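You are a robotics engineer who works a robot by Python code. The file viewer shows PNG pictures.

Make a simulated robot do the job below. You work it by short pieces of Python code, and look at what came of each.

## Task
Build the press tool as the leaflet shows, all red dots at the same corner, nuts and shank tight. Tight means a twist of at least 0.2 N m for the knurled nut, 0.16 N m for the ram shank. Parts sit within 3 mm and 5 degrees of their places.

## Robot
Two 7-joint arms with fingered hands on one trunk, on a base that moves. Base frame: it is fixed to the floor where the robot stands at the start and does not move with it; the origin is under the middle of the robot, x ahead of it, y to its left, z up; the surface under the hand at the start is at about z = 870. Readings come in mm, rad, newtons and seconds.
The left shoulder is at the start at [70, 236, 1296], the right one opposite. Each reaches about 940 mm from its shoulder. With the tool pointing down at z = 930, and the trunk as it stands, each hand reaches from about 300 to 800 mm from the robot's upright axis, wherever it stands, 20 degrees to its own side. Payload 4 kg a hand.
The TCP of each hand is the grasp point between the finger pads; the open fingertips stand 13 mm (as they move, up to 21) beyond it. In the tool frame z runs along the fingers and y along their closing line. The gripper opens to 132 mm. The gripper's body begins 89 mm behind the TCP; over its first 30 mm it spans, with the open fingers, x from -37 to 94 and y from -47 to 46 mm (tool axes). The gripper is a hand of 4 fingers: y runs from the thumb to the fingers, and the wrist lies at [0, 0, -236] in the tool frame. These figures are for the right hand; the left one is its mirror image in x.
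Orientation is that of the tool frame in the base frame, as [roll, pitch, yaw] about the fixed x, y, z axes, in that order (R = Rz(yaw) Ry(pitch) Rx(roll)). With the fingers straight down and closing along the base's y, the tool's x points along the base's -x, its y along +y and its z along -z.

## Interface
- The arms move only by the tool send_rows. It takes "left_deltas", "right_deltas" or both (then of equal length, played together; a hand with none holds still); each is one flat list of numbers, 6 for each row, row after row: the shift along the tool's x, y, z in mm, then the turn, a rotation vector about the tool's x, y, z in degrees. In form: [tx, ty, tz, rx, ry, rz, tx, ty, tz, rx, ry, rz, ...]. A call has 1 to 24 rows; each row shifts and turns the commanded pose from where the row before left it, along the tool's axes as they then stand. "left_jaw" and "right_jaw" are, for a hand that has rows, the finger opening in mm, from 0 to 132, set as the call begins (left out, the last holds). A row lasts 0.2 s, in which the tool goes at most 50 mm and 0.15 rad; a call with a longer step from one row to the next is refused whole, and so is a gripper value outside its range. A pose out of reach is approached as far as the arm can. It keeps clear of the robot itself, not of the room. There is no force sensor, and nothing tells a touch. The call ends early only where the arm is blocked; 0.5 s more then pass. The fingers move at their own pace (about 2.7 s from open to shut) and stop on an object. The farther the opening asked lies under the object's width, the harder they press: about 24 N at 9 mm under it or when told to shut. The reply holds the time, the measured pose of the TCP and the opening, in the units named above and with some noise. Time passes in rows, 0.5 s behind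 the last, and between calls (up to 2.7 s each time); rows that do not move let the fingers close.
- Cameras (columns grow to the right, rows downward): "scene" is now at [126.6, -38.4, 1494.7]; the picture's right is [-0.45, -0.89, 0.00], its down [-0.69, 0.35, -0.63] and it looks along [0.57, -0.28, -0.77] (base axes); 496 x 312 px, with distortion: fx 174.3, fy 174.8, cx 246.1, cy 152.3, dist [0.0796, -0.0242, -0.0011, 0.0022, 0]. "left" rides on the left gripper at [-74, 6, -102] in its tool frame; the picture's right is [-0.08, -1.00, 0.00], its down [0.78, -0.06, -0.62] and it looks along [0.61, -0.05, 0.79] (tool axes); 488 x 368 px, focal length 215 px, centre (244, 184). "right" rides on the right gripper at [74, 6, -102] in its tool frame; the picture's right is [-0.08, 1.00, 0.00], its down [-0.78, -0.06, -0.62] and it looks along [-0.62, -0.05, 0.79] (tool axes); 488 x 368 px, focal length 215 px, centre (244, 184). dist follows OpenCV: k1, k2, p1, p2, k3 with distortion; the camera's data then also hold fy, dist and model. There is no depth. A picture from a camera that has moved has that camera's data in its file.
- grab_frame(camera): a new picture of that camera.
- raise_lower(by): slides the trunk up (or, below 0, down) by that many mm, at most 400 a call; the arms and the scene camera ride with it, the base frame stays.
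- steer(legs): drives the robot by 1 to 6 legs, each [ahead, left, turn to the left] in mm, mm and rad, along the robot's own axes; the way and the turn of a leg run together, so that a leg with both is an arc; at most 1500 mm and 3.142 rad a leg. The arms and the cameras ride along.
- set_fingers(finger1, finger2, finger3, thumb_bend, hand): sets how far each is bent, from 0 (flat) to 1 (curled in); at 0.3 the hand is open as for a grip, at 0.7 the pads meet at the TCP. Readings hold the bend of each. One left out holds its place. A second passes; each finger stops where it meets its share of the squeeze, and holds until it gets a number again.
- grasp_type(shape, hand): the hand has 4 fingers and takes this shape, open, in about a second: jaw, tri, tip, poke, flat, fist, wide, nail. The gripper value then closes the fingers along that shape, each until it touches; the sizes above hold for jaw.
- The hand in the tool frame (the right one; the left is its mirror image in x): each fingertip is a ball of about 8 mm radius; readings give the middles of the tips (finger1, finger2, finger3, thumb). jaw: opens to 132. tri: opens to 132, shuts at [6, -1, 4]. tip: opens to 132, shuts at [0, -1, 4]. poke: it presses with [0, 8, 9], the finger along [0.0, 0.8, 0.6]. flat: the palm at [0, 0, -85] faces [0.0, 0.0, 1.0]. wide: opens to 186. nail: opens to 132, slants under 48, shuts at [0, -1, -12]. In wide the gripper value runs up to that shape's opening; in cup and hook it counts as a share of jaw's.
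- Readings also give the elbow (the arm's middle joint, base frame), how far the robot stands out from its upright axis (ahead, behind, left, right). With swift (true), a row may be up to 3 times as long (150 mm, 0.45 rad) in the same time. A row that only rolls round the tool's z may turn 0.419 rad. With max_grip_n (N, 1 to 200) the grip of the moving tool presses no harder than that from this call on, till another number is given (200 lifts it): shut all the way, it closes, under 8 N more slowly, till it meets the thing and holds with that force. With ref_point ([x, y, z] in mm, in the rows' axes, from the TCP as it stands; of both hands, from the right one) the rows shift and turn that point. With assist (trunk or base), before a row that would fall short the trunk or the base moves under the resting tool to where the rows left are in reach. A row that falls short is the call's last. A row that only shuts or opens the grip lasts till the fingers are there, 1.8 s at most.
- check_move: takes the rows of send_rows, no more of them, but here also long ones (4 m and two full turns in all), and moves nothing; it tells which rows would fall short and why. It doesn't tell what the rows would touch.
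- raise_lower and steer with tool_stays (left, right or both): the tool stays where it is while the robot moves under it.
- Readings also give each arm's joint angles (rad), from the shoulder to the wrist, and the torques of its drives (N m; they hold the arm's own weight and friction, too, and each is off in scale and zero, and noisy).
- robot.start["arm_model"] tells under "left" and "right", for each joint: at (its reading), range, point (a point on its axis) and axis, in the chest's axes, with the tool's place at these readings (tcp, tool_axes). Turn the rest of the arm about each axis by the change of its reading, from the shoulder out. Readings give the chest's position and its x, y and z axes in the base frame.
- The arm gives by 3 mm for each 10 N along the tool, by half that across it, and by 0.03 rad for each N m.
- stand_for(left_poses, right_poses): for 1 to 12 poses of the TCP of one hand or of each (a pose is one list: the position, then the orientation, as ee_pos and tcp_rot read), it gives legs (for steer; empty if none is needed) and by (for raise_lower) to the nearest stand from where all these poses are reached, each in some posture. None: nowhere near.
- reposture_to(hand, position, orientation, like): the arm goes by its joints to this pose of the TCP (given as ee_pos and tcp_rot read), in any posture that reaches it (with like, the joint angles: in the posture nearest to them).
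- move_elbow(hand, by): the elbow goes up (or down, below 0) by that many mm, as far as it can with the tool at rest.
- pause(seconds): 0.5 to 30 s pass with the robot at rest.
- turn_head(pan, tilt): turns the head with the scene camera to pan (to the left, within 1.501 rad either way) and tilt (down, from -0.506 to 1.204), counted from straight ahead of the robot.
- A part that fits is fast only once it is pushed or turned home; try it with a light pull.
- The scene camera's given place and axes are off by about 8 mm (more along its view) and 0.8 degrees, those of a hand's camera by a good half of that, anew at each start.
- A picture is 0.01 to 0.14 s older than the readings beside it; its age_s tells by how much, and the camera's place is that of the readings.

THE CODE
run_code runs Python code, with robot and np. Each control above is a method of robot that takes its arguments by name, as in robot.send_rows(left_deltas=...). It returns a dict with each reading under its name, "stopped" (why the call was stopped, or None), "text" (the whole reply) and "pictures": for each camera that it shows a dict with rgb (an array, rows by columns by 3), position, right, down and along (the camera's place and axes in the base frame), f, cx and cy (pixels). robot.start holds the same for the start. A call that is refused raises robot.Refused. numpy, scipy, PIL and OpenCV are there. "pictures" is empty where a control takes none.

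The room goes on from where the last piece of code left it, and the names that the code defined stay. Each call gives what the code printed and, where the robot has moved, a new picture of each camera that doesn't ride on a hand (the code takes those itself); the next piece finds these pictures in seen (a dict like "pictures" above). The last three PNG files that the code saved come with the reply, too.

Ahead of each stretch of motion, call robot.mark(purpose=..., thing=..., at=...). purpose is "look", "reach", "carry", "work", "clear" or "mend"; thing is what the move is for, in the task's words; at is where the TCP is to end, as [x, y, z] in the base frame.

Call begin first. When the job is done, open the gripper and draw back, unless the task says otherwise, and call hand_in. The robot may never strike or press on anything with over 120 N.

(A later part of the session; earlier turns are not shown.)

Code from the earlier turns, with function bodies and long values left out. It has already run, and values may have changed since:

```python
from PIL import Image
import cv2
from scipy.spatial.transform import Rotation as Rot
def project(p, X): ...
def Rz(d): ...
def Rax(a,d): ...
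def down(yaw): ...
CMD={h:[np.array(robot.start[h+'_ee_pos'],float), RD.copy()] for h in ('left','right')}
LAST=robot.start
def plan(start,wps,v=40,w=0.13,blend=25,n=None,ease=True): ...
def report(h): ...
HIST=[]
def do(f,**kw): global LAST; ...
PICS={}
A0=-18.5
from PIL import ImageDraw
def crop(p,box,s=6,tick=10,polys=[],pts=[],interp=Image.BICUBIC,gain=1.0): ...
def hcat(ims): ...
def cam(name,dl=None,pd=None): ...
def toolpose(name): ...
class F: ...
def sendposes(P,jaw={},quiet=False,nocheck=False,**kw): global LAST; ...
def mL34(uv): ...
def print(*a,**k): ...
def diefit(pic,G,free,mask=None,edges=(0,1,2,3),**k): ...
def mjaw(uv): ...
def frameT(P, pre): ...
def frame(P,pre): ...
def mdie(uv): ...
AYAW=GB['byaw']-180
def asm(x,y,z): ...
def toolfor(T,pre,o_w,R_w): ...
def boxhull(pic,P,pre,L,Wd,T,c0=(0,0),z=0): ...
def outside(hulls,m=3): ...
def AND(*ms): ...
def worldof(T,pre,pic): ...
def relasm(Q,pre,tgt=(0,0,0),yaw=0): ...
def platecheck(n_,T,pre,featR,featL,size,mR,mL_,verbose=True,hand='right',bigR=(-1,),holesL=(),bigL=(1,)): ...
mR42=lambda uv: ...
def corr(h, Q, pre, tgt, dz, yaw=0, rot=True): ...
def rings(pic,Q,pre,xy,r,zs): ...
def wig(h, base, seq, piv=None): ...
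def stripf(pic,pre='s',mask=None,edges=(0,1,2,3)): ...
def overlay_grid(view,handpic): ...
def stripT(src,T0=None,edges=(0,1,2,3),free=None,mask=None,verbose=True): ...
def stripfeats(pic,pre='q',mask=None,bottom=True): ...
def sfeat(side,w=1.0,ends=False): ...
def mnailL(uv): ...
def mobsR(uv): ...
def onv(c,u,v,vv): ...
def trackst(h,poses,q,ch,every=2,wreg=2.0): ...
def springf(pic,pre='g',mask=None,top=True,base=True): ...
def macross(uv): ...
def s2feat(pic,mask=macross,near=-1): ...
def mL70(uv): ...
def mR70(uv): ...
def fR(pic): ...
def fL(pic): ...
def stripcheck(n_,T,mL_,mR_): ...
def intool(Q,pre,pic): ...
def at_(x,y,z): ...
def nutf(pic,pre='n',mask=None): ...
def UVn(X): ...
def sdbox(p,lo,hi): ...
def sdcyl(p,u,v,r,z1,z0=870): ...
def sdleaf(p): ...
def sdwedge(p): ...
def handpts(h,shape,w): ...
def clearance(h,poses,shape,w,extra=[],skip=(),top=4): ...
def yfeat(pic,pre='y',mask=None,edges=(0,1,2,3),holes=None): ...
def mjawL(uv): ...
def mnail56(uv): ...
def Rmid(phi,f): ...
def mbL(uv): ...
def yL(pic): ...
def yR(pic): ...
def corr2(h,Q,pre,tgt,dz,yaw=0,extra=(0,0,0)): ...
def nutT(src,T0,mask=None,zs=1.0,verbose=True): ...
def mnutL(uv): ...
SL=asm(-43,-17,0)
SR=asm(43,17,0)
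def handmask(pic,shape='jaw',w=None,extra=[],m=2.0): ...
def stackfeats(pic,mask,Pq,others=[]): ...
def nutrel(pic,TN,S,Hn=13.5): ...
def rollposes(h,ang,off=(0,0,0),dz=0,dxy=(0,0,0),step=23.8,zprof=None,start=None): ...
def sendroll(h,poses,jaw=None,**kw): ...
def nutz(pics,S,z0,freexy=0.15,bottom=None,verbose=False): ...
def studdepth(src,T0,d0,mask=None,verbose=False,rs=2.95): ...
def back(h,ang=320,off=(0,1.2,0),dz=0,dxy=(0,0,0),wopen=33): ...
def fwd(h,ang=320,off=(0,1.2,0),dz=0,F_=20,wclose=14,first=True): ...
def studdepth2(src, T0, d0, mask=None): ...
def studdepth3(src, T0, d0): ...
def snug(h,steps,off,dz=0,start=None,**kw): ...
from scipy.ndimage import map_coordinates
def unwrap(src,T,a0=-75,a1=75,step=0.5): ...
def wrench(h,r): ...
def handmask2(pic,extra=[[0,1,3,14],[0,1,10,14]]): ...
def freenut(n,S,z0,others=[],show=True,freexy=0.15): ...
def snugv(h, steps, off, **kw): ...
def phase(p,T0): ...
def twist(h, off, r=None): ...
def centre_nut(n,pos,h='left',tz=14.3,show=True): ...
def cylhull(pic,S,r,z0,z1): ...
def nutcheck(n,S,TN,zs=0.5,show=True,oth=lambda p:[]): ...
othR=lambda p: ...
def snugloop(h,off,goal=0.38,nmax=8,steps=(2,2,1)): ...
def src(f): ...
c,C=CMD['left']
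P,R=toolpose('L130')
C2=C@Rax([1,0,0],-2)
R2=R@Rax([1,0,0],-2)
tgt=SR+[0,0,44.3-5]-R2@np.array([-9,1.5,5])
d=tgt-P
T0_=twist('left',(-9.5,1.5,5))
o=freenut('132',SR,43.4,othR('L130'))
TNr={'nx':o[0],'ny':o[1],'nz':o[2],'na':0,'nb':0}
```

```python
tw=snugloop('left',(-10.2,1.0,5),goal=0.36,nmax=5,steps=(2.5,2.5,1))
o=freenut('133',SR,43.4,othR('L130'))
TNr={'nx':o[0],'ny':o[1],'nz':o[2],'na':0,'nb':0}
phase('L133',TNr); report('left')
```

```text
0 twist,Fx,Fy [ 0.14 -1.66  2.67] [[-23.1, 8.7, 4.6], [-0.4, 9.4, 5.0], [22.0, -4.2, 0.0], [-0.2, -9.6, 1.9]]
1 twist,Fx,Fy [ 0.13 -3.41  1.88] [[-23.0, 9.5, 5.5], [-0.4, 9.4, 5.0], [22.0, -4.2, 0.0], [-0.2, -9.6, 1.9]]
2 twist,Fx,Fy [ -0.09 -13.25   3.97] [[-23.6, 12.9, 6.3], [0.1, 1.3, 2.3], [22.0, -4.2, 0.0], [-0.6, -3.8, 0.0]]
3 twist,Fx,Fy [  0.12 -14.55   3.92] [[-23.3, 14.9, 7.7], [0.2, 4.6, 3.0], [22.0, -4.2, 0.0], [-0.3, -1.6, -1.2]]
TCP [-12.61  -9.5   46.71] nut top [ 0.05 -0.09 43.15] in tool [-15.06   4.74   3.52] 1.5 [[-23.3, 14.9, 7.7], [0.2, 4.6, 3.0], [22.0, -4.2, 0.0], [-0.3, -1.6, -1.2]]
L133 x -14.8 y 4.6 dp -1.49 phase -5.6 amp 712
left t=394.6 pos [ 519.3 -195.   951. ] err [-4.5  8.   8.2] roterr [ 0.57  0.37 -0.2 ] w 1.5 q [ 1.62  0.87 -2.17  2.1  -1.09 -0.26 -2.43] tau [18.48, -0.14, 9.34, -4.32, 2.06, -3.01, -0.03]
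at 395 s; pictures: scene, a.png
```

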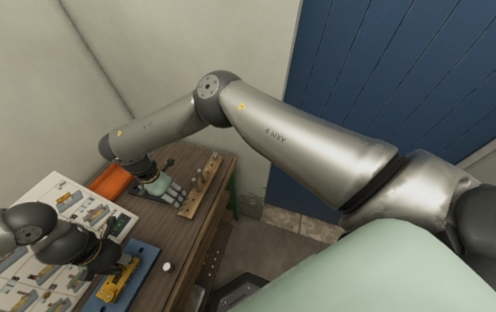

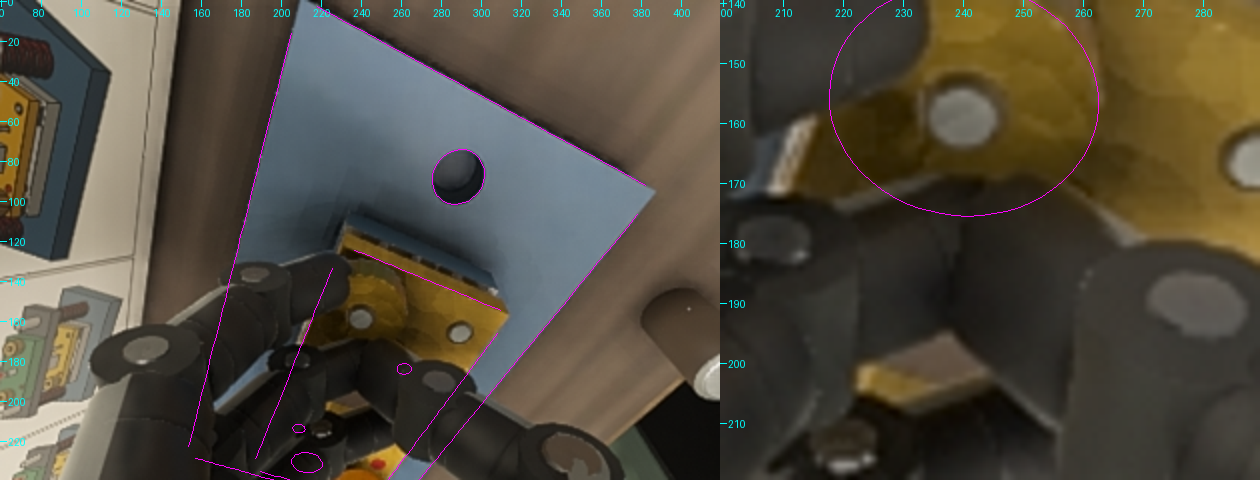

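```python
for h in HIST:
    if h.get('left_shape')=='tri' :
        tw=twist('left',(-9,1.4,5),h)
        print(h['time_s'],h['left_ee_pos'],h['left_gripper_width'],h['left_fingertips'],np.round(tw,2),h['left_joint angles'][6])
for n in sorted(PICS):
    p=PICS[n]
    if n[0]=='L' and 'read' in p and p['read'].get('left_shape')=='tri':
        P,R=toolpose(n); print(n,p['read']['time_s'],Rz(AYAW).T@(P-SL),R.T@(SL+[0,0,43.5]-P),np.degrees(R[2,:2]))
```

```text
312.2 [518.6, -115.5, 961.7] 131.9 [[-23.0, 74.5, 4.9], [0.6, 72.1, 6.4], [23.4, 102.0, -12.6], [-0.3, -71.2, 4.7]] [0.01 0.12 0.5 ] 1.012
314.5 [522.8, -123.6, 957.4] 35.2 [[-23.6, 20.9, 4.1], [0.3, 20.5, 3.8], [23.0, 101.4, -10.8], [-0.1, -29.0, 2.4]] [-0.03  0.29  0.08] 1.026
315.9 [526.2, -124.5, 949.7] 32.0 [[-23.2, 24.3, 5.0], [-0.1, 24.2, 4.9], [23.2, 102.4, -13.5], [-0.7, -25.9, 3.8]] [ 0.01 -0.05  0.77] 1.0
317.4 [526.3, -126.1, 949.9] 5.1 [[-22.6, 11.4, 5.5], [0.2, 13.6, 5.3], [23.2, 102.4, -13.5], [-1.1, -12.0, 3.4]] [-0.04 -5.41 -3.74] 1.0
318.5 [527.1, -124.2, 946.3] 3.5 [[-22.6, 3.5, 3.4], [0.0, 11.6, 4.1], [22.5, 87.2, -0.3], [0.0, -5.8, 2.0]] [ 0.12 -0.33  5.64] 0.946
319.3 [526.6, -124.3, 946.7] 3.0 [[-22.6, 3.5, 3.4], [0.0, 11.6, 4.1], [22.8, 78.5, 3.9], [-0.2, -7.1, 2.3]] [ 0.23 -2.24  6.23] 0.883
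319.9 [527.1, -125.2, 947.8] 3.0 [[-22.8, 2.9, 3.8], [0.0, 11.6, 4.1], [22.8, 78.5, 3.9], [-0.2, -7.1, 2.3]] [ 0.37 -0.26  6.64] 0.843
320.5 [526.8, -125.5, 947.9] 2.8 [[-22.8, 2.9, 3.8], [0.0, 11.6, 4.1], [22.8, 78.5, 3.9], [-0.2, -7.1, 2.3]] [ 0.35 -1.32  5.36] 0.796
321.1 [525.6, -124.3, 947.8] 2.8 [[-22.8, 2.9, 3.8], [0.0, 11.6, 4.1], [22.8, 78.5, 3.9], [-0.2, -7.1, 2.3]] [ 0.44 -1.36  6.56] 0.75
322.9 [524.3, -125.3, 967.4] 36.7 [[-23.3, 26.3, 5.1], [-0.4, 27.7, 4.8], [23.4, 102.1, -11.9], [0.2, -28.1, 3.5]] [-0.06 -0.38  0.21] 0.782
L113 314.5 [ 6.41  4.9  52.5 ] [-7.99 -1.4   8.96] [-0.05  2.01]
L114 317.4 [ 5.89  9.52 44.77] [-10.89   2.51   1.41] [-0.25  2.08]
L115 320.5 [ 6.16  9.04 42.35] [-10.15   4.11  -1.04] [0.36 2.39]
L116 322.9 [ 7.65  6.6  63.53] [-9.98  1.19 20.05] [0.17 2.03]
at 395 s; pictures: none, as the robot has not moved
```

```python
c,C=CMD['left']
Rn=down(A0-25)@Rax([1,0,0],-2)
errL=np.array([-0.3,3.3,4.0])
up=SR+[0,0,63-5]-Rn@np.array([-9,1.8,5])-errL
robot.mark(purpose='mend',thing='new grip on the right knurled nut',at=[float(x) for x in up+errL])
ps=[(c,C),(c,C)]+plan((c,C),[(c+[0,0,12],C),(up,Rn)],v=10,w=0.14,blend=5)
clearance('left',[(p+errL,R) for p,R in ps[-1:]],'tip',132,skip=('base','stack'))
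sendposes({'left':ps},{'left':36})
r=do(robot.grasp_type,shape='tri',hand='left'); report('left'); print(LAST['left_fingertips'])
dn=SR+[0,0,53-5]-Rn@np.array([-9,1.8,5])-errL
sendposes({'left':[(up,Rn)]*4+plan((up,Rn),[(dn,Rn)],v=4)},{'left':32}); print(LAST['left_fingertips'])
o=freenut('134',SR,43.4,othR('L130'))
```

```text
clr nutL 25 at row 0 part [23, 82, 1]
   clr studL 33 at row 0 part [23, 82, 1]
   clr studR 62 at row 0 part [0, 74, 5]
   clr leaf 64 at row 0 part [-23, 103, -12]
left t=398.5 pos [ 517. -203.  969.] err [-0.6  4.1  6.3] roterr [-0.1   0.33  0.04] w 35.9 q [ 1.63  0.87 -2.1   2.11 -1.16 -0.21 -1.59] tau [14.69, 0.08, 7.3, 1.56, 0.03, -0.02, 0.05]
left t=399.4 pos [ 517.1 -203.   968.8] err [-0.5  4.1  6.1] roterr [-0.1   0.33  0.04] w 123.8 q [ 1.63  0.87 -2.1   2.11 -1.16 -0.21 -1.6 ] tau [14.51, -0.03, 7.27, 1.54, 0.02, 0.0, 0.08]
[[-23.4, 71.4, 6.2], [-0.3, 72.9, 6.2], [23.2, 95.1, -6.6], [0.2, -71.5, 3.9]]
left t=403.2 pos [ 518.3 -203.5  958.7] err [0.7 3.6 6. ] roterr [-0.06  0.38 -0.14] w 32.5 q [ 1.61  0.86 -2.11  2.09 -1.14 -0.22 -1.61] tau [14.02, 0.14, 6.72, 1.93, 0.05, -0.16, 0.05]
[[-23.0, 24.2, 4.9], [0.3, 22.7, 4.6], [22.9, 102.7, -12.3], [-0.5, -25.9, 3.3]]
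TCP [-3.07 -8.7  54.29] nut top [-0.32 -0.05 43.45] in tool [-9.07  0.86 10.82] 32.5 [[-23.0, 24.2, 4.9], [0.3, 22.7, 4.6], [22.9, 102.7, -12.3], [-0.5, -25.9, 3.3]]
at 403 s; pictures: scene, a.png
```

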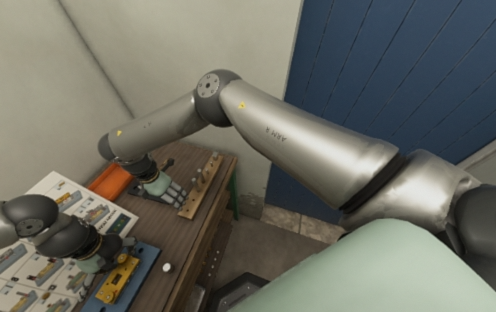

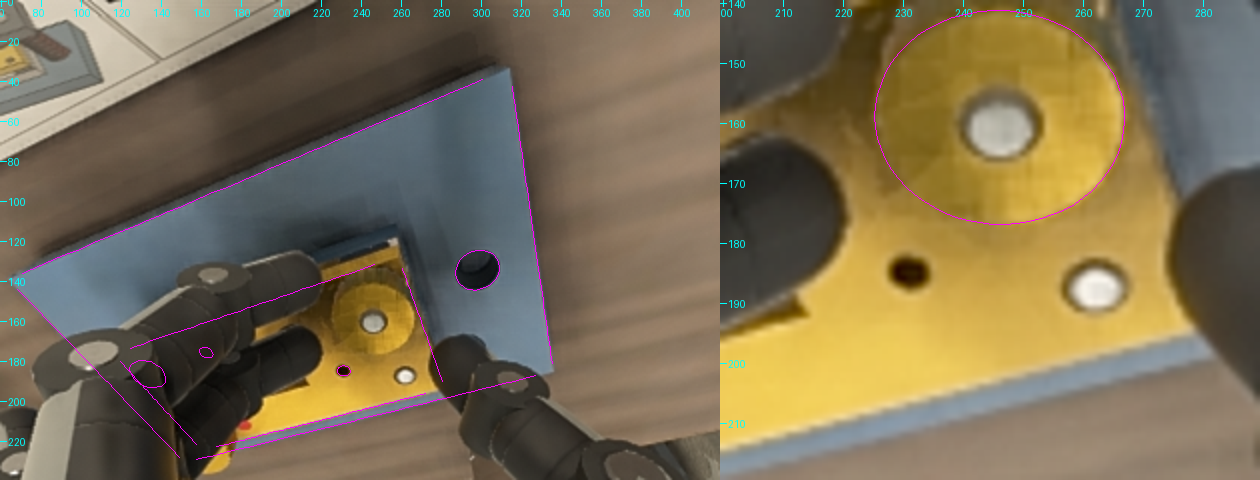

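```python
c,C=CMD['left']; P,R=toolpose('L134')
tgt=SR+[0,0,42.7-5]-R@np.array([-9,2.0,5]); d=tgt-P; print(d)
robot.mark(purpose='reach',thing='right knurled nut',at=[float(x) for x in tgt])
sendposes({'left':[(c+d*k,C) for k in (0.35,0.75,1)]},{})
o=freenut('135',SR,43.4,othR('L130'),show=False)
if abs(o[0]+9)<1.2 and abs(o[1]-2)<1.2 and o[2]<0.5:
    robot.mark(purpose='work',thing='tighten the right knurled nut',at=[float(x) for x in tgt])
    sendposes({'left':[tuple(CMD['left'])]},{'left':0},max_grip_n=200)
    print(LAST['left_fingertips'],twist('left',(-9.5,2,5)))
    o=freenut('136',SR,43.4,othR('L130'))
```

```text
[ -0.7   -1.04 -11.6 ]
left t=404.3 pos [ 516.  -205.5  946.8] err [-0.9  2.7  5.7] roterr [ 0.02  0.38 -0.14] w 32.7 q [ 1.58  0.84 -2.11  2.07 -1.12 -0.24 -1.62] tau [14.3, -0.1, 6.91, 1.53, 0.23, -0.09, 0.11]
TCP [-1.18 -9.91 43.26] nut top [-0.26 -0.01 43.38] in tool [-9.36  3.37 -0.07] 32.7 [[-23.0, 24.2, 4.9], [-0.2, 24.2, 4.5], [22.9, 102.7, -12.3], [-0.5, -25.9, 3.3]]
at 404 s; pictures: scene
```

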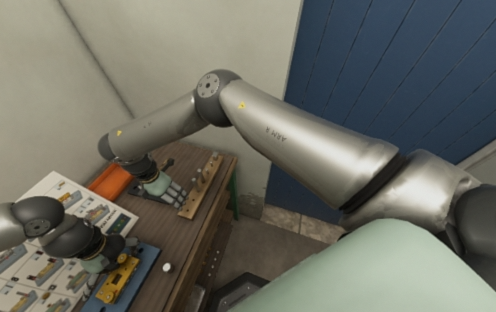

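```python
c,C=CMD['left']
robot.mark(purpose='work',thing='tighten the right knurled nut',at=[float(x) for x in c+errL])
sendposes({'left':[(c+C@[-0.2,1.0,0]-[0,0,0.5],C),(c+C@[-0.2,1.0,0]-[0,0,0.5],C)]},{'left':0},max_grip_n=200)
print(LAST['left_fingertips'],twist('left',(-9.5,2.5,5)))
o=freenut('136',SR,43.4,othR('L130'))
```

```text
left t=405.1 pos [ 516.4 -204.6  947.4] err [-1.3  3.   6.8] roterr [-0.06  0.29  0.04] w 19.1 q [ 1.58  0.85 -2.11  2.07 -1.12 -0.24 -1.62] tau [14.4, 0.8, 7.16, 1.11, 0.48, -0.16, 0.07]
[[-23.2, 16.2, 4.7], [-0.1, 18.2, 5.0], [22.9, 102.7, -12.3], [0.3, -19.4, 3.1]] (np.float64(-0.02305982710538003), np.float64(-0.7397422774735832), np.float64(-1.4958382412316606))
TCP [-2.84 -8.81 43.42] nut top [-0.19 -0.05 43.41] in tool [-9.05  1.3   0.01] 19.1 [[-23.2, 16.2, 4.7], [-0.1, 18.2, 5.0], [22.9, 102.7, -12.3], [0.3, -19.4, 3.1]]
at 405 s; pictures: scene, a.png
```

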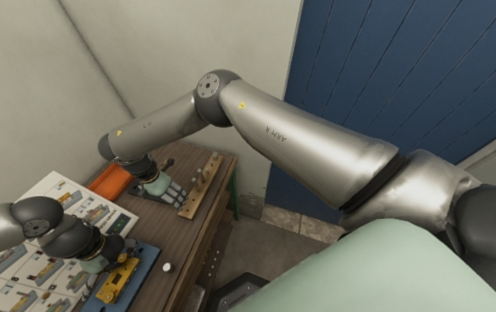

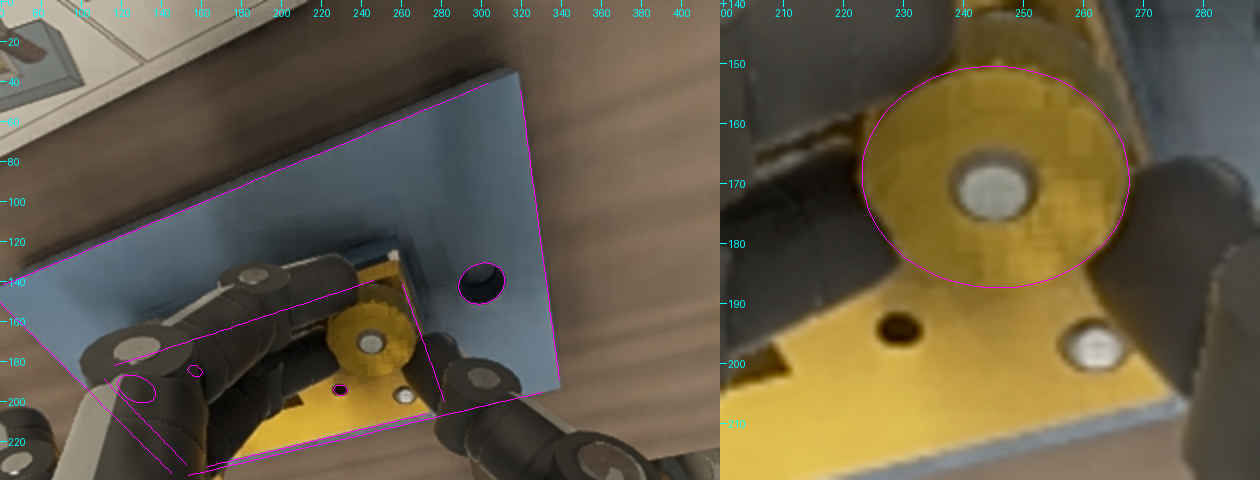

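```python
sendposes({'left':[tuple(CMD['left'])]},{'left':0},max_grip_n=200,quiet=True)
print(LAST['left_fingertips'],twist('left',(-9.5,2,5)))
o=freenut('137',SR,43.4,othR('L130'),show=False)
off=(o[0],o[1],5)
for k in range(4):
    r=snugv('left',(2.5,2,0.5),off,quiet=True); tw=twist('left',off); print(k,np.round(tw,2),r['left_fingertips'])
    if tw[0]>0.36 or np.hypot(tw[1],tw[2])>12 or r['left_fingertips'][3][1]>-5: break
o=freenut('138',SR,43.4,othR('L130'))
TNr={'nx':o[0],'ny':o[1],'nz':o[2],'na':0,'nb':0}
phase('L136',{**TNr,'nx':-9.05,'ny':1.3,'nz':0});phase('L137',TNr);phase('L138',TNr); report('left')
```

```text
[[-22.7, 5.4, 5.1], [0.0, 15.1, 5.8], [23.2, 101.8, -12.2], [0.3, -15.8, 3.3]] (np.float64(0.010584534155295929), np.float64(2.4560390838112967), np.float64(-0.7713220097176755))
TCP [-1.87 -7.45 44.2 ] nut top [-0.18  0.02 43.68] in tool [-7.49  1.58  0.55] 8.4 [[-22.7, 5.4, 5.1], [0.0, 15.1, 5.8], [23.2, 101.8, -12.2], [0.3, -15.8, 3.3]]
0 [  0.09 -11.29   5.78] [[-22.5, -13.2, -5.6], [-0.1, 7.1, 4.2], [23.4, 82.8, 2.0], [-0.5, -0.8, -2.8]]
TCP [ -3.76 -16.44  43.33] nut top [ 0.09  0.01 44.63] in tool [-16.15   4.96  -1.25] 0.0 [[-22.5, -13.2, -5.6], [-0.1, 7.1, 4.2], [23.4, 82.8, 2.0], [-0.5, -0.8, -2.8]]
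L136 x -8.9 y 1.3 dp -1.23 phase -3.9 amp 789
L137 x -17.6 y 3.9 dp 0.05 phase 2.0 amp 186
L138 x -15.8 y 4.2 dp -1.20 phase -3.5 amp 535
left t=407.2 pos [ 510.3 -200.5  948.3] err [-7.8  6.5  7.7] roterr [ 0.11  0.66 -0.23] w 0.0 q [ 1.58  0.84 -2.12  2.08 -1.11 -0.24 -1.7 ] tau [17.6, 2.14, 7.59, -4.8, -0.89, -2.88, 0.0]
at 407 s; pictures: scene, a.png
```

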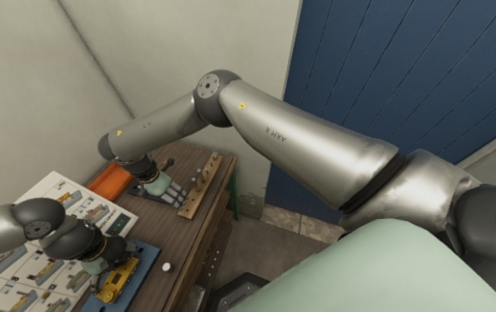

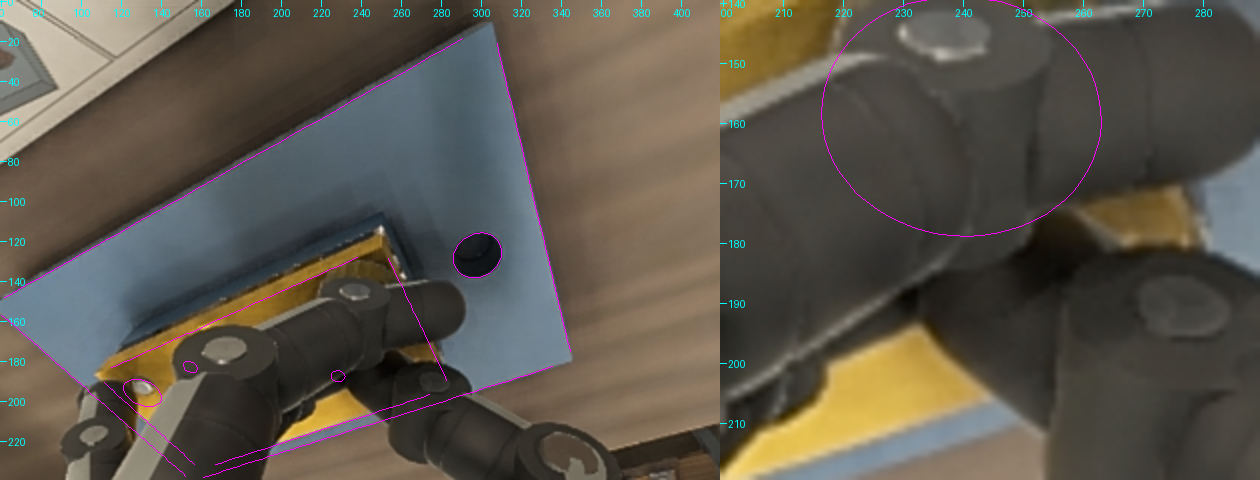

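```python
for h in HIST:
    if 255<h['time_s']<312 or 335<h['time_s']<389:
        ft=np.array(h['left_fingertips'])
        tw=twist('left',(-9 if h['time_s']>370 else 0,1.4,5),h)
        print(h['time_s'],h['left_shape'],h['left_ee_pos'][2],'w',h['left_gripper_width'],'y',ft[:,1].tolist(),'z',ft[:,2].tolist(),np.round(tw,2).tolist(),h['left_joint angles'][6])
```

```text
255.6 jaw 951.2 w 32.1 y [25.1, 25.2, 24.1, -25.9] z [5.0, 5.7, 4.9, 3.9] [0.02, -0.02, -0.17] 2.749
260.2 jaw 950.9 w 16.4 y [12.0, 17.5, 11.7, -18.4] z [3.6, 6.1, 4.7, 3.1] [0.03, -1.13, 1.24] -2.822
264.9 jaw 951.4 w 33.9 y [23.9, 23.8, 23.7, -27.6] z [5.9, 4.5, 4.7, 2.7] [-0.02, 0.11, 0.67] 2.761
269.1 jaw 951.3 w 17.0 y [12.3, 18.4, 10.9, -16.8] z [3.3, 6.1, 3.7, 2.8] [0.06, 3.23, 0.54] -2.822
273.8 jaw 951.2 w 33.5 y [25.4, 24.4, 25.6, -25.7] z [5.5, 4.7, 5.3, 3.1] [0.07, 0.05, -0.24] 2.752
278.4 jaw 950.9 w 15.8 y [13.0, 18.6, 13.2, -17.3] z [3.1, 4.6, 3.9, 3.1] [-0.05, 0.1, -0.05] -2.813
283.1 jaw 951.2 w 31.8 y [24.9, 24.9, 24.0, -25.8] z [5.1, 5.7, 5.1, 3.5] [0.03, 0.24, -0.46] 2.752
286.1 jaw 950.6 w 16.0 y [11.0, 19.6, 10.1, -17.2] z [3.1, 6.1, 3.3, 2.9] [0.06, -1.32, 1.4] -0.222
288.1 jaw 952.1 w 14.7 y [11.0, 19.6, 10.1, -17.2] z [3.1, 6.1, 3.3, 2.9] [0.08, 5.69, 1.99] -2.819
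292.6 jaw 949.1 w 33.2 y [23.4, 25.1, 25.2, -26.8] z [5.1, 5.2, 5.7, 4.3] [0.0, 0.24, 0.43] 2.25
295.1 jaw 950.3 w 15.2 y [11.4, 19.9, 9.5, -16.3] z [2.3, 6.3, 4.0, 3.3] [0.12, 5.51, 1.12] 0.508
296.7 jaw 949.8 w 15.8 y [9.8, 18.8, 9.1, -16.3] z [2.8, 5.9, 2.7, 3.3] [0.16, 4.91, 2.24] -1.136
297.2 jaw 949.9 w 15.6 y [9.8, 17.9, 9.5, -16.3] z [2.8, 5.7, 3.9, 3.3] [0.08, 4.63, 2.06] -1.136
297.7 jaw 949.9 w 15.7 y [11.5, 17.9, 10.4, -16.3] z [2.8, 5.7, 3.9, 3.3] [0.06, 4.82, 1.94] -1.136
298.2 jaw 949.9 w 15.7 y [11.5, 17.9, 10.4, -16.3] z [2.8, 5.7, 3.9, 3.3] [0.12, 5.22, 2.16] -1.136
299.3 jaw 949.6 w 15.6 y [11.5, 17.9, 10.4, -16.3] z [2.8, 5.7, 3.9, 3.3] [0.12, 6.25, 2.12] -1.269
299.8 jaw 949.6 w 15.6 y [11.5, 17.9, 10.4, -16.3] z [2.8, 5.7, 3.9, 3.3] [0.13, 6.45, 2.45] -1.269
301.8 jaw 964.6 w 37.2 y [26.1, 27.2, 24.9, -28.6] z [4.9, 6.1, 5.0, 2.9] [-0.05, 0.03, 0.8] -1.239
302.7 tip 964.4 w 131.8 y [97.9, 72.8, 95.4, -73.0] z [-8.3, 5.8, -6.3, 4.6] [0.01, -0.13, 0.5] -1.239
305.4 tip 955.2 w 34.3 y [100.7, 24.4, 103.3, -26.7] z [-11.0, 5.4, -13.3, 4.3] [0.08, 0.12, 0.26] 1.429
306.3 tip 947.0 w 33.5 y [103.3, 24.4, 101.5, -26.7] z [-12.6, 5.4, -10.7, 4.3] [0.06, 0.34, 0.91] 1.337
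307.8 tip 946.6 w 18.1 y [93.4, 14.7, 90.9, -17.4] z [-5.3, 4.2, -2.8, 3.4] [0.08, 0.33, -0.07] 1.339
309.5 tip 944.1 w 12.0 y [78.4, 4.2, 87.7, -7.0] z [3.3, -0.1, -0.2, -1.1] [0.06, 21.02, 1.2] 0.981
311.3 tip 961.8 w 35.4 y [102.0, 26.1, 102.0, -27.7] z [-12.6, 4.0, -12.6, 3.8] [-0.01, -0.01, 0.62] 1.012
338.0 jaw 969.5 w 17.6 y [13.5, 17.8, 12.8, -19.7] z [4.9, 6.4, 5.4, 2.9] [-0.02, -0.13, 0.38] 2.702
339.4 jaw 961.8 w 17.3 y [13.5, 17.8, 12.8, -19.7] z [4.9, 6.4, 5.4, 2.9] [-0.09, 0.33, 0.07] 2.693
343.6 jaw 952.4 w 16.4 y [13.5, 17.8, 11.2, -19.3] z [4.9, 6.4, 5.2, 3.8] [0.02, -0.91, 0.78] -2.864
348.2 jaw 952.0 w 32.6 y [24.2, 25.1, 23.7, -25.3] z [6.5, 6.2, 5.2, 3.3] [0.03, 0.02, 0.41] 2.655
352.5 jaw 951.0 w 18.1 y [12.8, 17.1, 12.9, -18.7] z [4.2, 5.3, 3.6, 2.8] [-0.02, -0.72, 0.57] -2.861
357.2 jaw 951.6 w 32.4 y [24.1, 25.5, 23.7, -25.4] z [4.9, 5.3, 4.3, 3.7] [0.01, -0.3, 0.86] 2.658
362.2 jaw 950.0 w 17.5 y [13.9, 18.5, 13.6, -18.0] z [4.2, 5.0, 3.7, 3.7] [0.03, -1.43, 1.31] -2.857
367.0 jaw 952.8 w 31.4 y [23.8, 25.7, 24.2, -26.1] z [5.2, 5.0, 5.1, 4.9] [-0.03, 0.1, -0.34] 2.649
371.3 jaw 952.1 w 17.2 y [13.3, 19.3, 14.5, -18.2] z [4.0, 6.9, 4.3, 4.0] [0.01, -1.94, 0.74] -2.861
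376.4 jaw 951.3 w 31.6 y [24.0, 23.8, 23.5, -25.7] z [4.5, 5.6, 4.7, 3.8] [-0.06, 0.31, 0.07] 2.48
378.0 jaw 950.1 w 12.4 y [14.8, 20.0, 5.6, -16.8] z [6.2, 4.8, 5.1, 4.7] [-0.0, 1.41, -1.85] 2.475
381.2 jaw 950.2 w 11.2 y [11.3, 17.9, 2.7, -14.1] z [5.1, 4.9, 4.0, 2.9] [0.05, 0.92, 4.02] -1.52
382.1 jaw 950.4 w 8.7 y [11.3, 17.9, -4.8, -13.1] z [5.1, 4.9, 0.5, 2.9] [0.13, 0.65, 7.3] -1.518
383.0 jaw 950.2 w 8.7 y [11.3, 17.9, -4.8, -13.1] z [5.1, 4.9, 0.5, 2.9] [0.11, 1.03, 5.74] -1.606
383.8 jaw 950.6 w 8.7 y [11.3, 17.9, -4.8, -13.1] z [5.1, 4.9, 0.5, 2.9] [0.18, 0.93, 5.75] -1.696
384.6 jaw 949.3 w 8.7 y [11.6, 17.9, -4.8, -13.1] z [6.1, 4.9, 0.5, 2.9] [0.2, 0.25, 6.76] -1.78
385.5 jaw 950.1 w 8.6 y [13.2, 17.9, -4.8, -13.1] z [5.8, 4.9, 0.5, 2.9] [0.2, 1.62, 7.28] -1.862
386.5 jaw 949.7 w 8.7 y [13.2, 17.9, -4.8, -13.1] z [5.8, 4.9, 0.5, 2.9] [0.29, 0.28, 4.82] -1.953
387.4 jaw 951.0 w 8.0 y [13.2, 15.4, -4.8, -11.4] z [5.8, 4.9, 0.5, 1.9] [0.11, -1.51, 3.33] -2.047
388.1 jaw 951.5 w 9.1 y [15.2, 16.0, -3.9, -15.4] z [5.4, 5.3, 0.1, 3.7] [-0.13, -2.04, 0.93] -2.049
at 407 s; pictures: none, as the robot has not moved
```

```python
c,C=CMD['left']; P,R=toolpose('L138')
Rn=down(A0-22)@Rax([1,0,0],-2)
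errL=np.array([-0.7,3.1,6.0])
unl=P-errL
robot.mark(purpose='mend',thing='new grip on the right knurled nut',at=[float(x) for x in SR+[0,0,53]])
sendposes({'left':[(c+(unl-c)*0.7+[0,0,1],C),(unl+[0,0,6],C),(unl+[0,0,12],C)]},{},quiet=True)
dn=SR+[0,0,52-5]-Rn@np.array([-10.3,2.3,5])-errL
sendposes({'left':[(unl+[0,0,12],C)]*3+plan((unl+[0,0,12],C),[(dn,Rn)],v=3)},{'left':32}); print(LAST['left_fingertips'],LAST['left_bend'])
o=freenut('139',SR,43.4,othR('L130'))
TNr={'nx':o[0],'ny':o[1],'nz':o[2],'na':0,'nb':0}; phase('L139',TNr); phase('L134',{**TNr,'nx':-9,'ny':0.9,'nz':10.8})
bb=np.array([h['left_bend']+[t[1] for t in h['left_fingertips']] for h in HIST if h.get('left_shape') in('jaw','tri') and h['time_s']>250])
for i in (0,1,3):
    m=(bb[:,i]>0.58)&(bb[:,i]<0.8); print(i,np.polyfit(bb[m,i],bb[m,4+i],1),m.sum())
```

```text
left t=411.4 pos [ 515.5 -205.   955.2] err [-0.9  1.9  5.5] roterr [0.19 0.07 0.13] w 31.7 q [ 1.58  0.84 -2.1   2.07 -1.13 -0.24 -1.56] tau [14.3, 0.42, 7.73, 1.44, 0.03, -0.03, 0.01]
[[-23.3, 23.1, 5.6], [-0.1, 23.9, 5.1], [23.2, 103.1, -12.7], [0.0, -25.9, 3.7]] [0.6, 0.6, 0.0, 0.6]
TCP [ -1.58 -10.14  50.82] nut top [-0.37 -0.07 43.65] in tool [-9.82  2.38  7.23] 31.7 [[-23.3, 23.1, 5.6], [-0.1, 23.9, 5.1], [23.2, 103.1, -12.7], [0.0, -25.9, 3.7]]
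L139 x -9.6 y 2.2 dp -1.11 phase 1.9 amp 656
L134 x -8.9 y 0.7 dp -1.31 phase -3.1 amp 370
0 [-161.25  121.1 ] 64
1 [-164.62  123.49] 66
3 [ 178.27 -133.11] 65
at 411 s; pictures: scene, a.png
```

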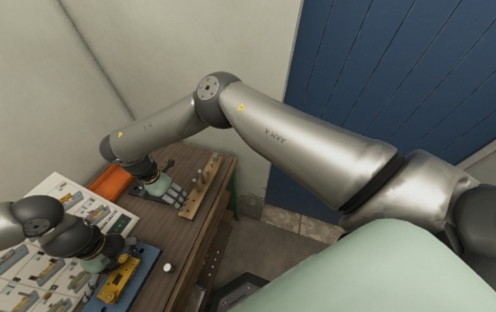

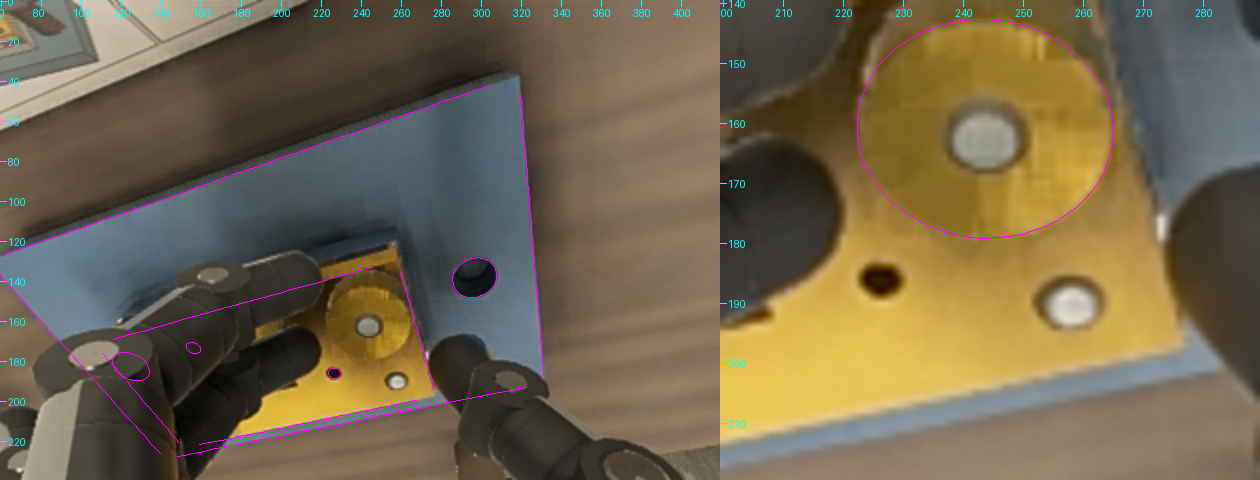

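```python
c,C=CMD['left']; P,R=toolpose('L139')
tgt=SR+[0,0,42.8-5]-R@np.array([-10.2,2.2,5]); d=tgt-P; print(d)
robot.mark(purpose='reach',thing='right knurled nut',at=[float(x) for x in tgt])
sendposes({'left':[(c+d*k,C) for k in (0.5,0.85,1)]},{})
o=freenut('140',SR,43.4,othR('L130'),show=False)
if abs(o[0]+10.2)<1.2 and abs(o[1]-2.2)<1.5 and o[2]<0.7:
    robot.mark(purpose='work',thing='tighten the right knurled nut',at=[float(x) for x in tgt])
    r=do(robot.set_fingers,finger1=0.72,finger2=0.683,thumb_bend=0.705,hand='left'); print(r['text'][:200])
    print(LAST['left_fingertips'],LAST['left_bend'],twist('left',(-10,2,5)))
    o=freenut('141',SR,43.4,othR('L130'))
```

```text
[-0.18  0.08 -8.07]
left t=412.2 pos [ 515.6 -204.1  947.7] err [-0.6  2.7  6.1] roterr [0.14 0.11 0.07] w 31.8 q [ 1.56  0.84 -2.11  2.06 -1.12 -0.25 -1.57] tau [15.18, 0.14, 7.31, 2.3, -0.01, -0.02, 0.02]
TCP [ -1.39 -10.58  43.56] nut top [-0.34 -0.06 43.63] in tool [-10.15   2.95  -0.01] 31.8 [[-23.3, 23.1, 5.6], [-0.1, 23.9, 5.1], [23.2, 103.1, -12.7], [0.0, -25.9, 3.7]]
time_s: 413.5
left_ee_pos: [516.0, -205.5, 950.1]
left_tcp_rot: [3.107, 0.0, 2.436]
left_gripper_width: 13.1
left_shape: fingers
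left_bend: [0.71, 0.66, 0.0, 0.7]
left_fingertips: [[-22.0, 4.8, 3.8], 
[[-22.0, 4.8, 3.8], [0.1, 14.6, 6.2], [23.2, 103.1, -12.7], [-0.3, -11.4, 3.9]] [0.71, 0.66, 0.0, 0.7] (np.float64(-0.11842163350660588), np.float64(3.3226332853964338), np.float64(-0.8066764357477479))
TCP [-0.24 -9.15 45.22] nut top [-0.17  0.05 43.83] in tool [-8.56  3.32  1.51] 13.1 [[-22.0, 4.8, 3.8], [0.1, 14.6, 6.2], [23.2, 103.1, -12.7], [-0.3, -11.4, 3.9]]
at 413 s; pictures: scene, a.png
```

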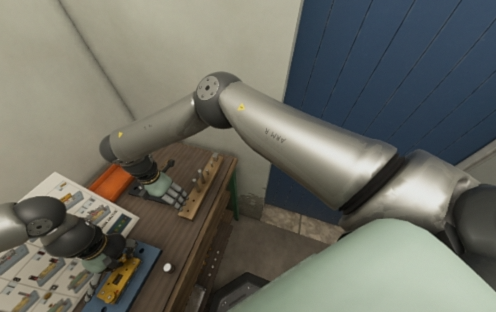

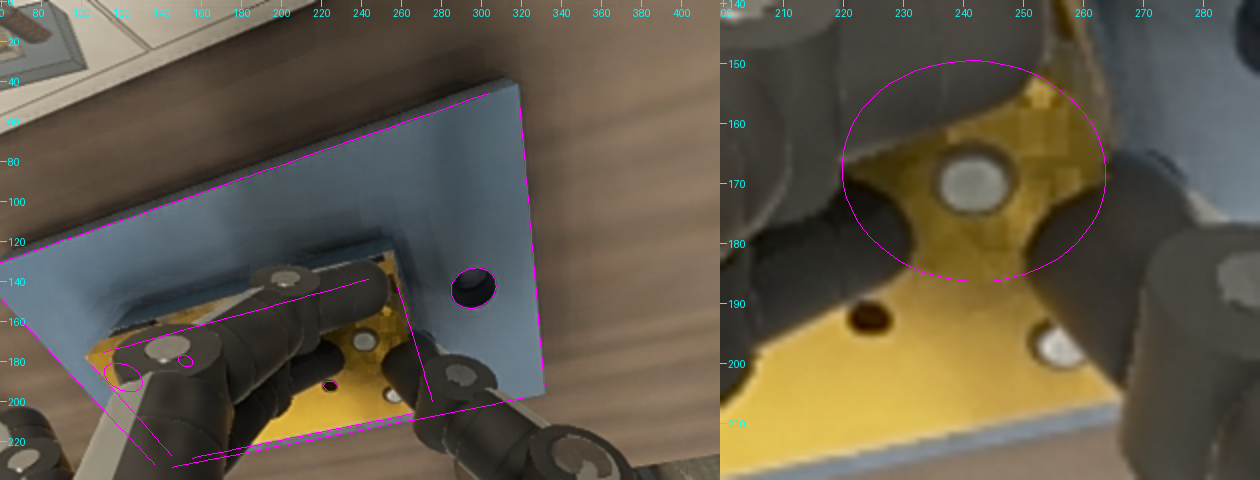

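```python
off=(-9.0,3.0,5)
def snugd(h,steps,off,dz=0,dxy=(0,0,0)):
    c,C=CMD[h]; off=np.array(off,float); cen=c+C@off; out=[]; cs=np.cumsum(steps)
    for a_ in cs:
        R=Rz(-a_)@C; k=a_/cs[-1]; out.append((cen-R@off-[0,0,dz*k]+C@np.array(dxy,float)*k,R))
    return sendposes({h:out},{},quiet=True)
for k in range(4):
    r=snugd('left',(2.5,2.5,1),off,dz=2.5 if k==0 else 0); tw=twist('left',off); print(k,np.round(tw,2),r['left_fingertips'],r['left_ee_pos'])
    if tw[0]>0.36 or np.hypot(tw[1],tw[2])>12: break
o=freenut('142',SR,43.4,othR('L130')); report('left')
```

```text
0 [0.07 4.28 1.18] [[-22.6, 3.4, 2.8], [0.6, 17.0, 7.1], [23.2, 103.1, -12.7], [-0.3, -11.4, 3.9]] [515.9, -207.4, 949.6]
1 [-0.03  4.44  2.17] [[-23.1, 5.1, 3.8], [0.6, 17.0, 7.1], [23.2, 103.1, -12.7], [-0.3, -11.4, 3.9]] [516.0, -206.0, 949.8]
2 [0.04 4.61 1.95] [[-23.3, 5.3, 2.4], [0.8, 15.6, 6.3], [23.2, 103.1, -12.7], [0.0, -11.9, 3.8]] [518.0, -205.1, 948.8]
3 [-0.04  4.2   1.88] [[-23.3, 3.9, 2.7], [-0.2, 16.5, 6.9], [23.2, 103.1, -12.7], [-1.1, -10.8, 3.9]] [518.0, -204.6, 949.0]
TCP [-2.33 -8.58 44.46] nut top [ 0.01 -0.03 43.5 ] in tool [-7.63  4.47  1.08] 12.5 [[-23.3, 3.9, 2.7], [-0.2, 16.5, 6.9], [23.2, 103.1, -12.7], [-1.1, -10.8, 3.9]]
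left t=417.9 pos [ 518.  -204.6  949. ] err [-0.4 -1.1  9.9] roterr [-0.23  0.35 -0.11] w 12.5 q [ 1.59  0.85 -2.14  2.08 -1.09 -0.26 -1.99] tau [8.37, 0.47, 2.64, 2.45, -0.66, 0.74, 0.13]
at 418 s; pictures: scene, a.png
```

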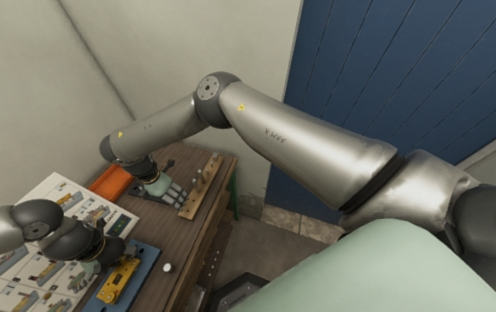

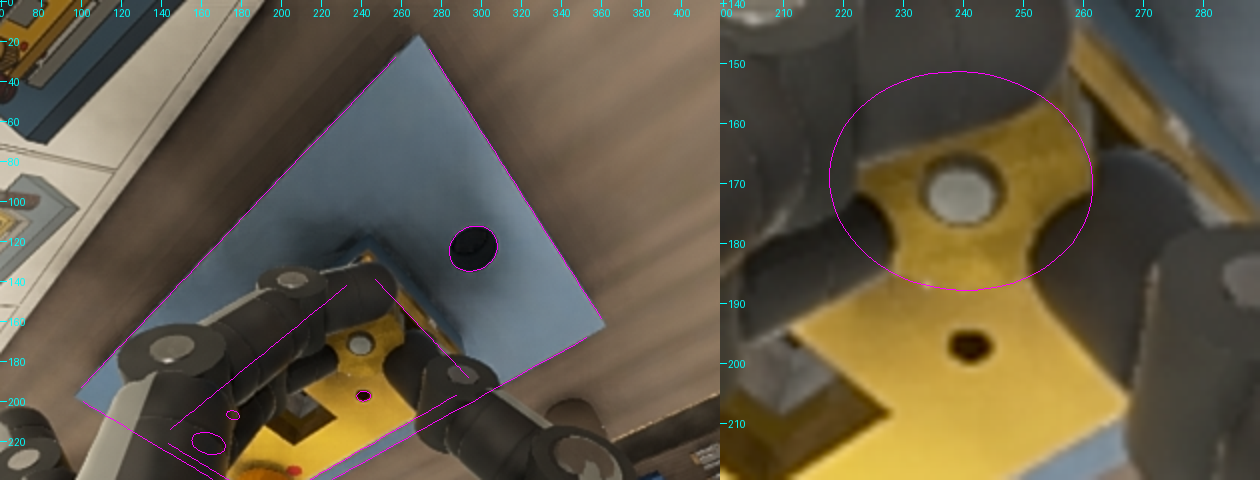

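```python
def rectify(pic,cen,half=15,n=240,axes=None):
    ax=(Rz(AYAW)[:,0],Rz(AYAW)[:,1]) if axes is None else axes
    g=np.linspace(-half,half,n); X,Y=np.meshgrid(g,-g)
    pts=np.array(cen)+X.reshape(-1,1)*ax[0]+Y.reshape(-1,1)*ax[1]
    uv=project(cam(pic),pts).astype(np.float32).reshape(n,n,2)
    return cv2.remap(PICS[pic]['rgb'],uv[...,0],uv[...,1],cv2.INTER_CUBIC)
ims=[]
for n in ['L129','L131','L132','L133','L134','L135','L136','L139','L140','L141','L142']:
    a=rectify(n,SR+[0,0,43.5]).astype(float).mean(2)
    bl=cv2.GaussianBlur(a,(0,0),14); e=np.clip(128+(a-bl)/bl*1100,0,255).astype(np.uint8)
    im=Image.fromarray(e).convert('RGB'); ImageDraw.Draw(im).text((3,3),n,fill=(255,0,0)); ims.append(im)
o=Image.new('RGB',(240*4,240*3))
for i,im in enumerate(ims): o.paste(im,(240*(i%4),240*(i//4)))
o.save('a.png')
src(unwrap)
```

```text
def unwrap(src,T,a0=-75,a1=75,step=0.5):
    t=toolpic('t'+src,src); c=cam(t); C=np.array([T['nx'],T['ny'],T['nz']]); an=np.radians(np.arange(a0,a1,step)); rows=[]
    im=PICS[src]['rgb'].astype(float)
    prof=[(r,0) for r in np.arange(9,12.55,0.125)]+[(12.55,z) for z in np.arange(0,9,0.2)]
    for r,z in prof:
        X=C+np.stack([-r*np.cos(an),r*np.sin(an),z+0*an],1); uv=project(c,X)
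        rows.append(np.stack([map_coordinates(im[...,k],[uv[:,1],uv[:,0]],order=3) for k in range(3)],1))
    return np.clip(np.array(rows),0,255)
at 418 s; pictures: a.png
```

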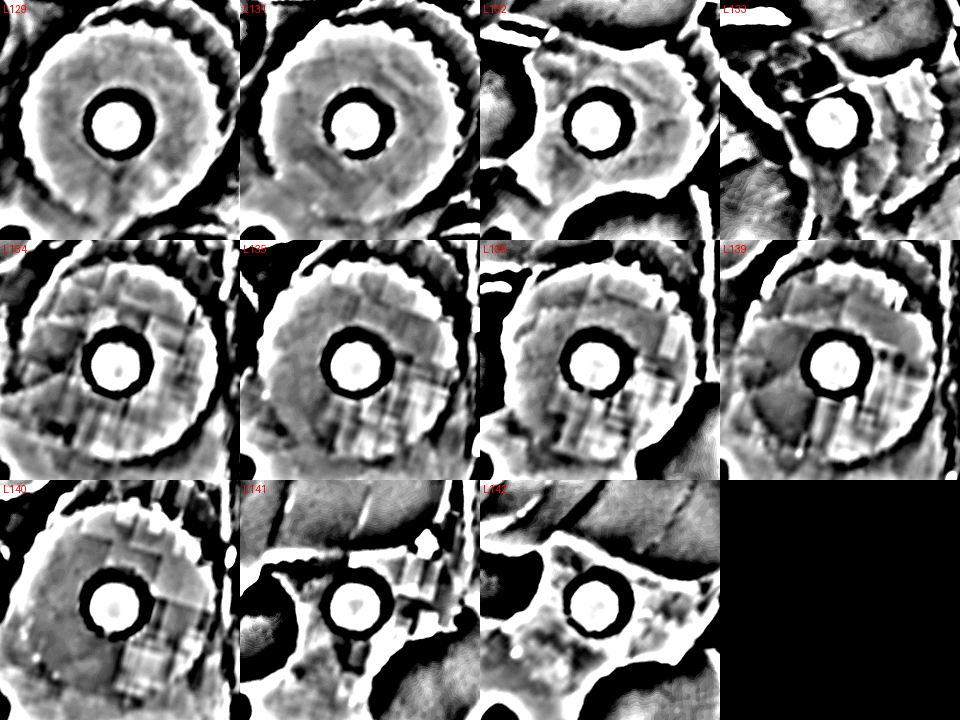

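```python
def knurlphase(pic,S,ztop):
    # phase of the 24 teeth in the assembly frame, from the side wall that faces the camera
    c=cam(pic); w=Rz(AYAW).T@(c['position']-S); a0=np.arctan2(w[1],w[0]); an=a0+np.radians(np.arange(-45,45,0.5))
    im=PICS[pic]['rgb'].astype(float)[...,:2].mean(2); s_=0
    for z in np.arange(-0.3,-3,-0.4):
        X=S+np.stack([12.55*np.cos(an),12.55*np.sin(an),ztop+z+0*an],1)@Rz(AYAW).T; uv=project(c,X); s_=s_+map_coordinates(im,[uv[:,1],uv[:,0]],order=3)
    s_=s_-np.convolve(np.pad(s_,15,'edge'),np.ones(31)/31,'valid'); a_=np.sum(s_*np.exp(-1j*24*an)); return -np.degrees(np.angle(a_))/24,abs(a_)/len(an)
for n in ['L125','L126','L127','L128','L129','L130','L131','L132','L133','L134','L135','L136','L139','L140','L141','L142']:
    P,R=toolpose(n); o=R.T@(SR+[0,0,43.5]-P)
    try:
        T,_=studdepth3(n,{'nx':o[0],'ny':o[1],'nz':o[2],'na':0,'nb':0},-1.3)
        print(n,PICS[n]['read']['time_s'],o.round(1),'dp %.2f'%T['dp'],np.round(knurlphase(n,SR,43.5),1),'j7',PICS[n]['read']['left_joint angles'][6])
    except Exception as e: print(n,e)
```

```text
L125 371.3 [0.4 0.9 4.2] dp -0.59 [6.9 5.6] j7 -2.861
L126 376.4 [-8.6  1.   3.3] dp -0.55 [ 6.3 20.6] j7 2.48
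L127 381.2 [-9.1  1.4  2.3] dp -1.42 [6.3 7.8] j7 -1.52
L128 387.4 [-10.7   2.2   2.3] dp -1.54 [-1.  15.4] j7 -2.047
L129 388.1 [-9.2  0.6  4.5] dp -1.40 [ 3.2 16.3] j7 -2.049
L130 388.1 [-8.9  0.5  4.7] dp -1.48 [ 3.5 18.4] j7 -2.049
L131 389.2 [-9.6  1.6  1.1] dp -1.55 [ 2.4 22.3] j7 -2.007
L132 390.7 [-10.3   1.    1.4] dp -1.33 [ 4.9 13.5] j7 -1.998
L133 394.6 [-15.    4.9   3.2] dp -1.44 [-7.   9.1] j7 -2.428
L134 403.2 [-9.2  0.6 10.8] dp -1.30 [-6.7 10.2] j7 -1.611
L135 404.3 [-9.5  3.1 -0.2] dp -1.45 [-7.  13.8] j7 -1.62
L136 405.1 [-9.2  1.1 -0.1] dp -1.23 [-5.9 15.2] j7 -1.621
L139 411.4 [-10.    2.1   7.4] dp -1.12 [-7.3  3.9] j7 -1.559
L140 412.2 [-10.3   2.7   0.1] dp -1.36 [-6.7 15.4] j7 -1.567
L141 413.5 [-8.6  3.1  1.8] dp -1.33 [-5.   2.5] j7 -1.567
L142 417.9 [-7.6  4.5  1.1] dp -1.27 [-7.3  3.7] j7 -1.99
at 418 s; pictures: none, as the robot has not moved
```

```python
def polar(pic,S,ztop,r0=10,r1=17):
    an=np.radians(np.arange(0,360,0.3)); rs=np.arange(r0,r1,0.06); A_,R_=np.meshgrid(an,rs)
    X=S+np.stack([R_*np.cos(A_),R_*np.sin(A_),ztop+0*A_],-1).reshape(-1,3)@Rz(AYAW).T
    uv=project(cam(pic),X).astype(np.float32).reshape(*A_.shape,2)
    a=cv2.remap(PICS[pic]['rgb'],uv[...,0],uv[...,1],cv2.INTER_CUBIC); a=(255*(a/255.)**0.6).clip(0,255)
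    a=np.clip((a-60)*1.7,0,255).astype(np.uint8)
    im=Image.fromarray(a); d=ImageDraw.Draw(im); d.text((2,2),pic,fill=(0,255,255))
    for k in range(24): d.line([k*50,0,k*50,10],fill=(255,0,0)); d.text((k*50+2,12),str(k*15),fill=(255,0,0))
    return im
ims=[polar(n,SR,43.5) for n in ['L131','L133','L135','L140','L141','L142']]
o=Image.new('RGB',(1200,sum(i.height for i in ims)))
for i,im in enumerate(ims): o.paste(im,(0,i*im.height))
o.save('a.png')
hcat([crop(PICS[n],(210,130,280,200),8,gain=1.6) for n in('L141','L142')]).save('b.png')
```

```text
at 418 s; pictures: a.png, b.png
```

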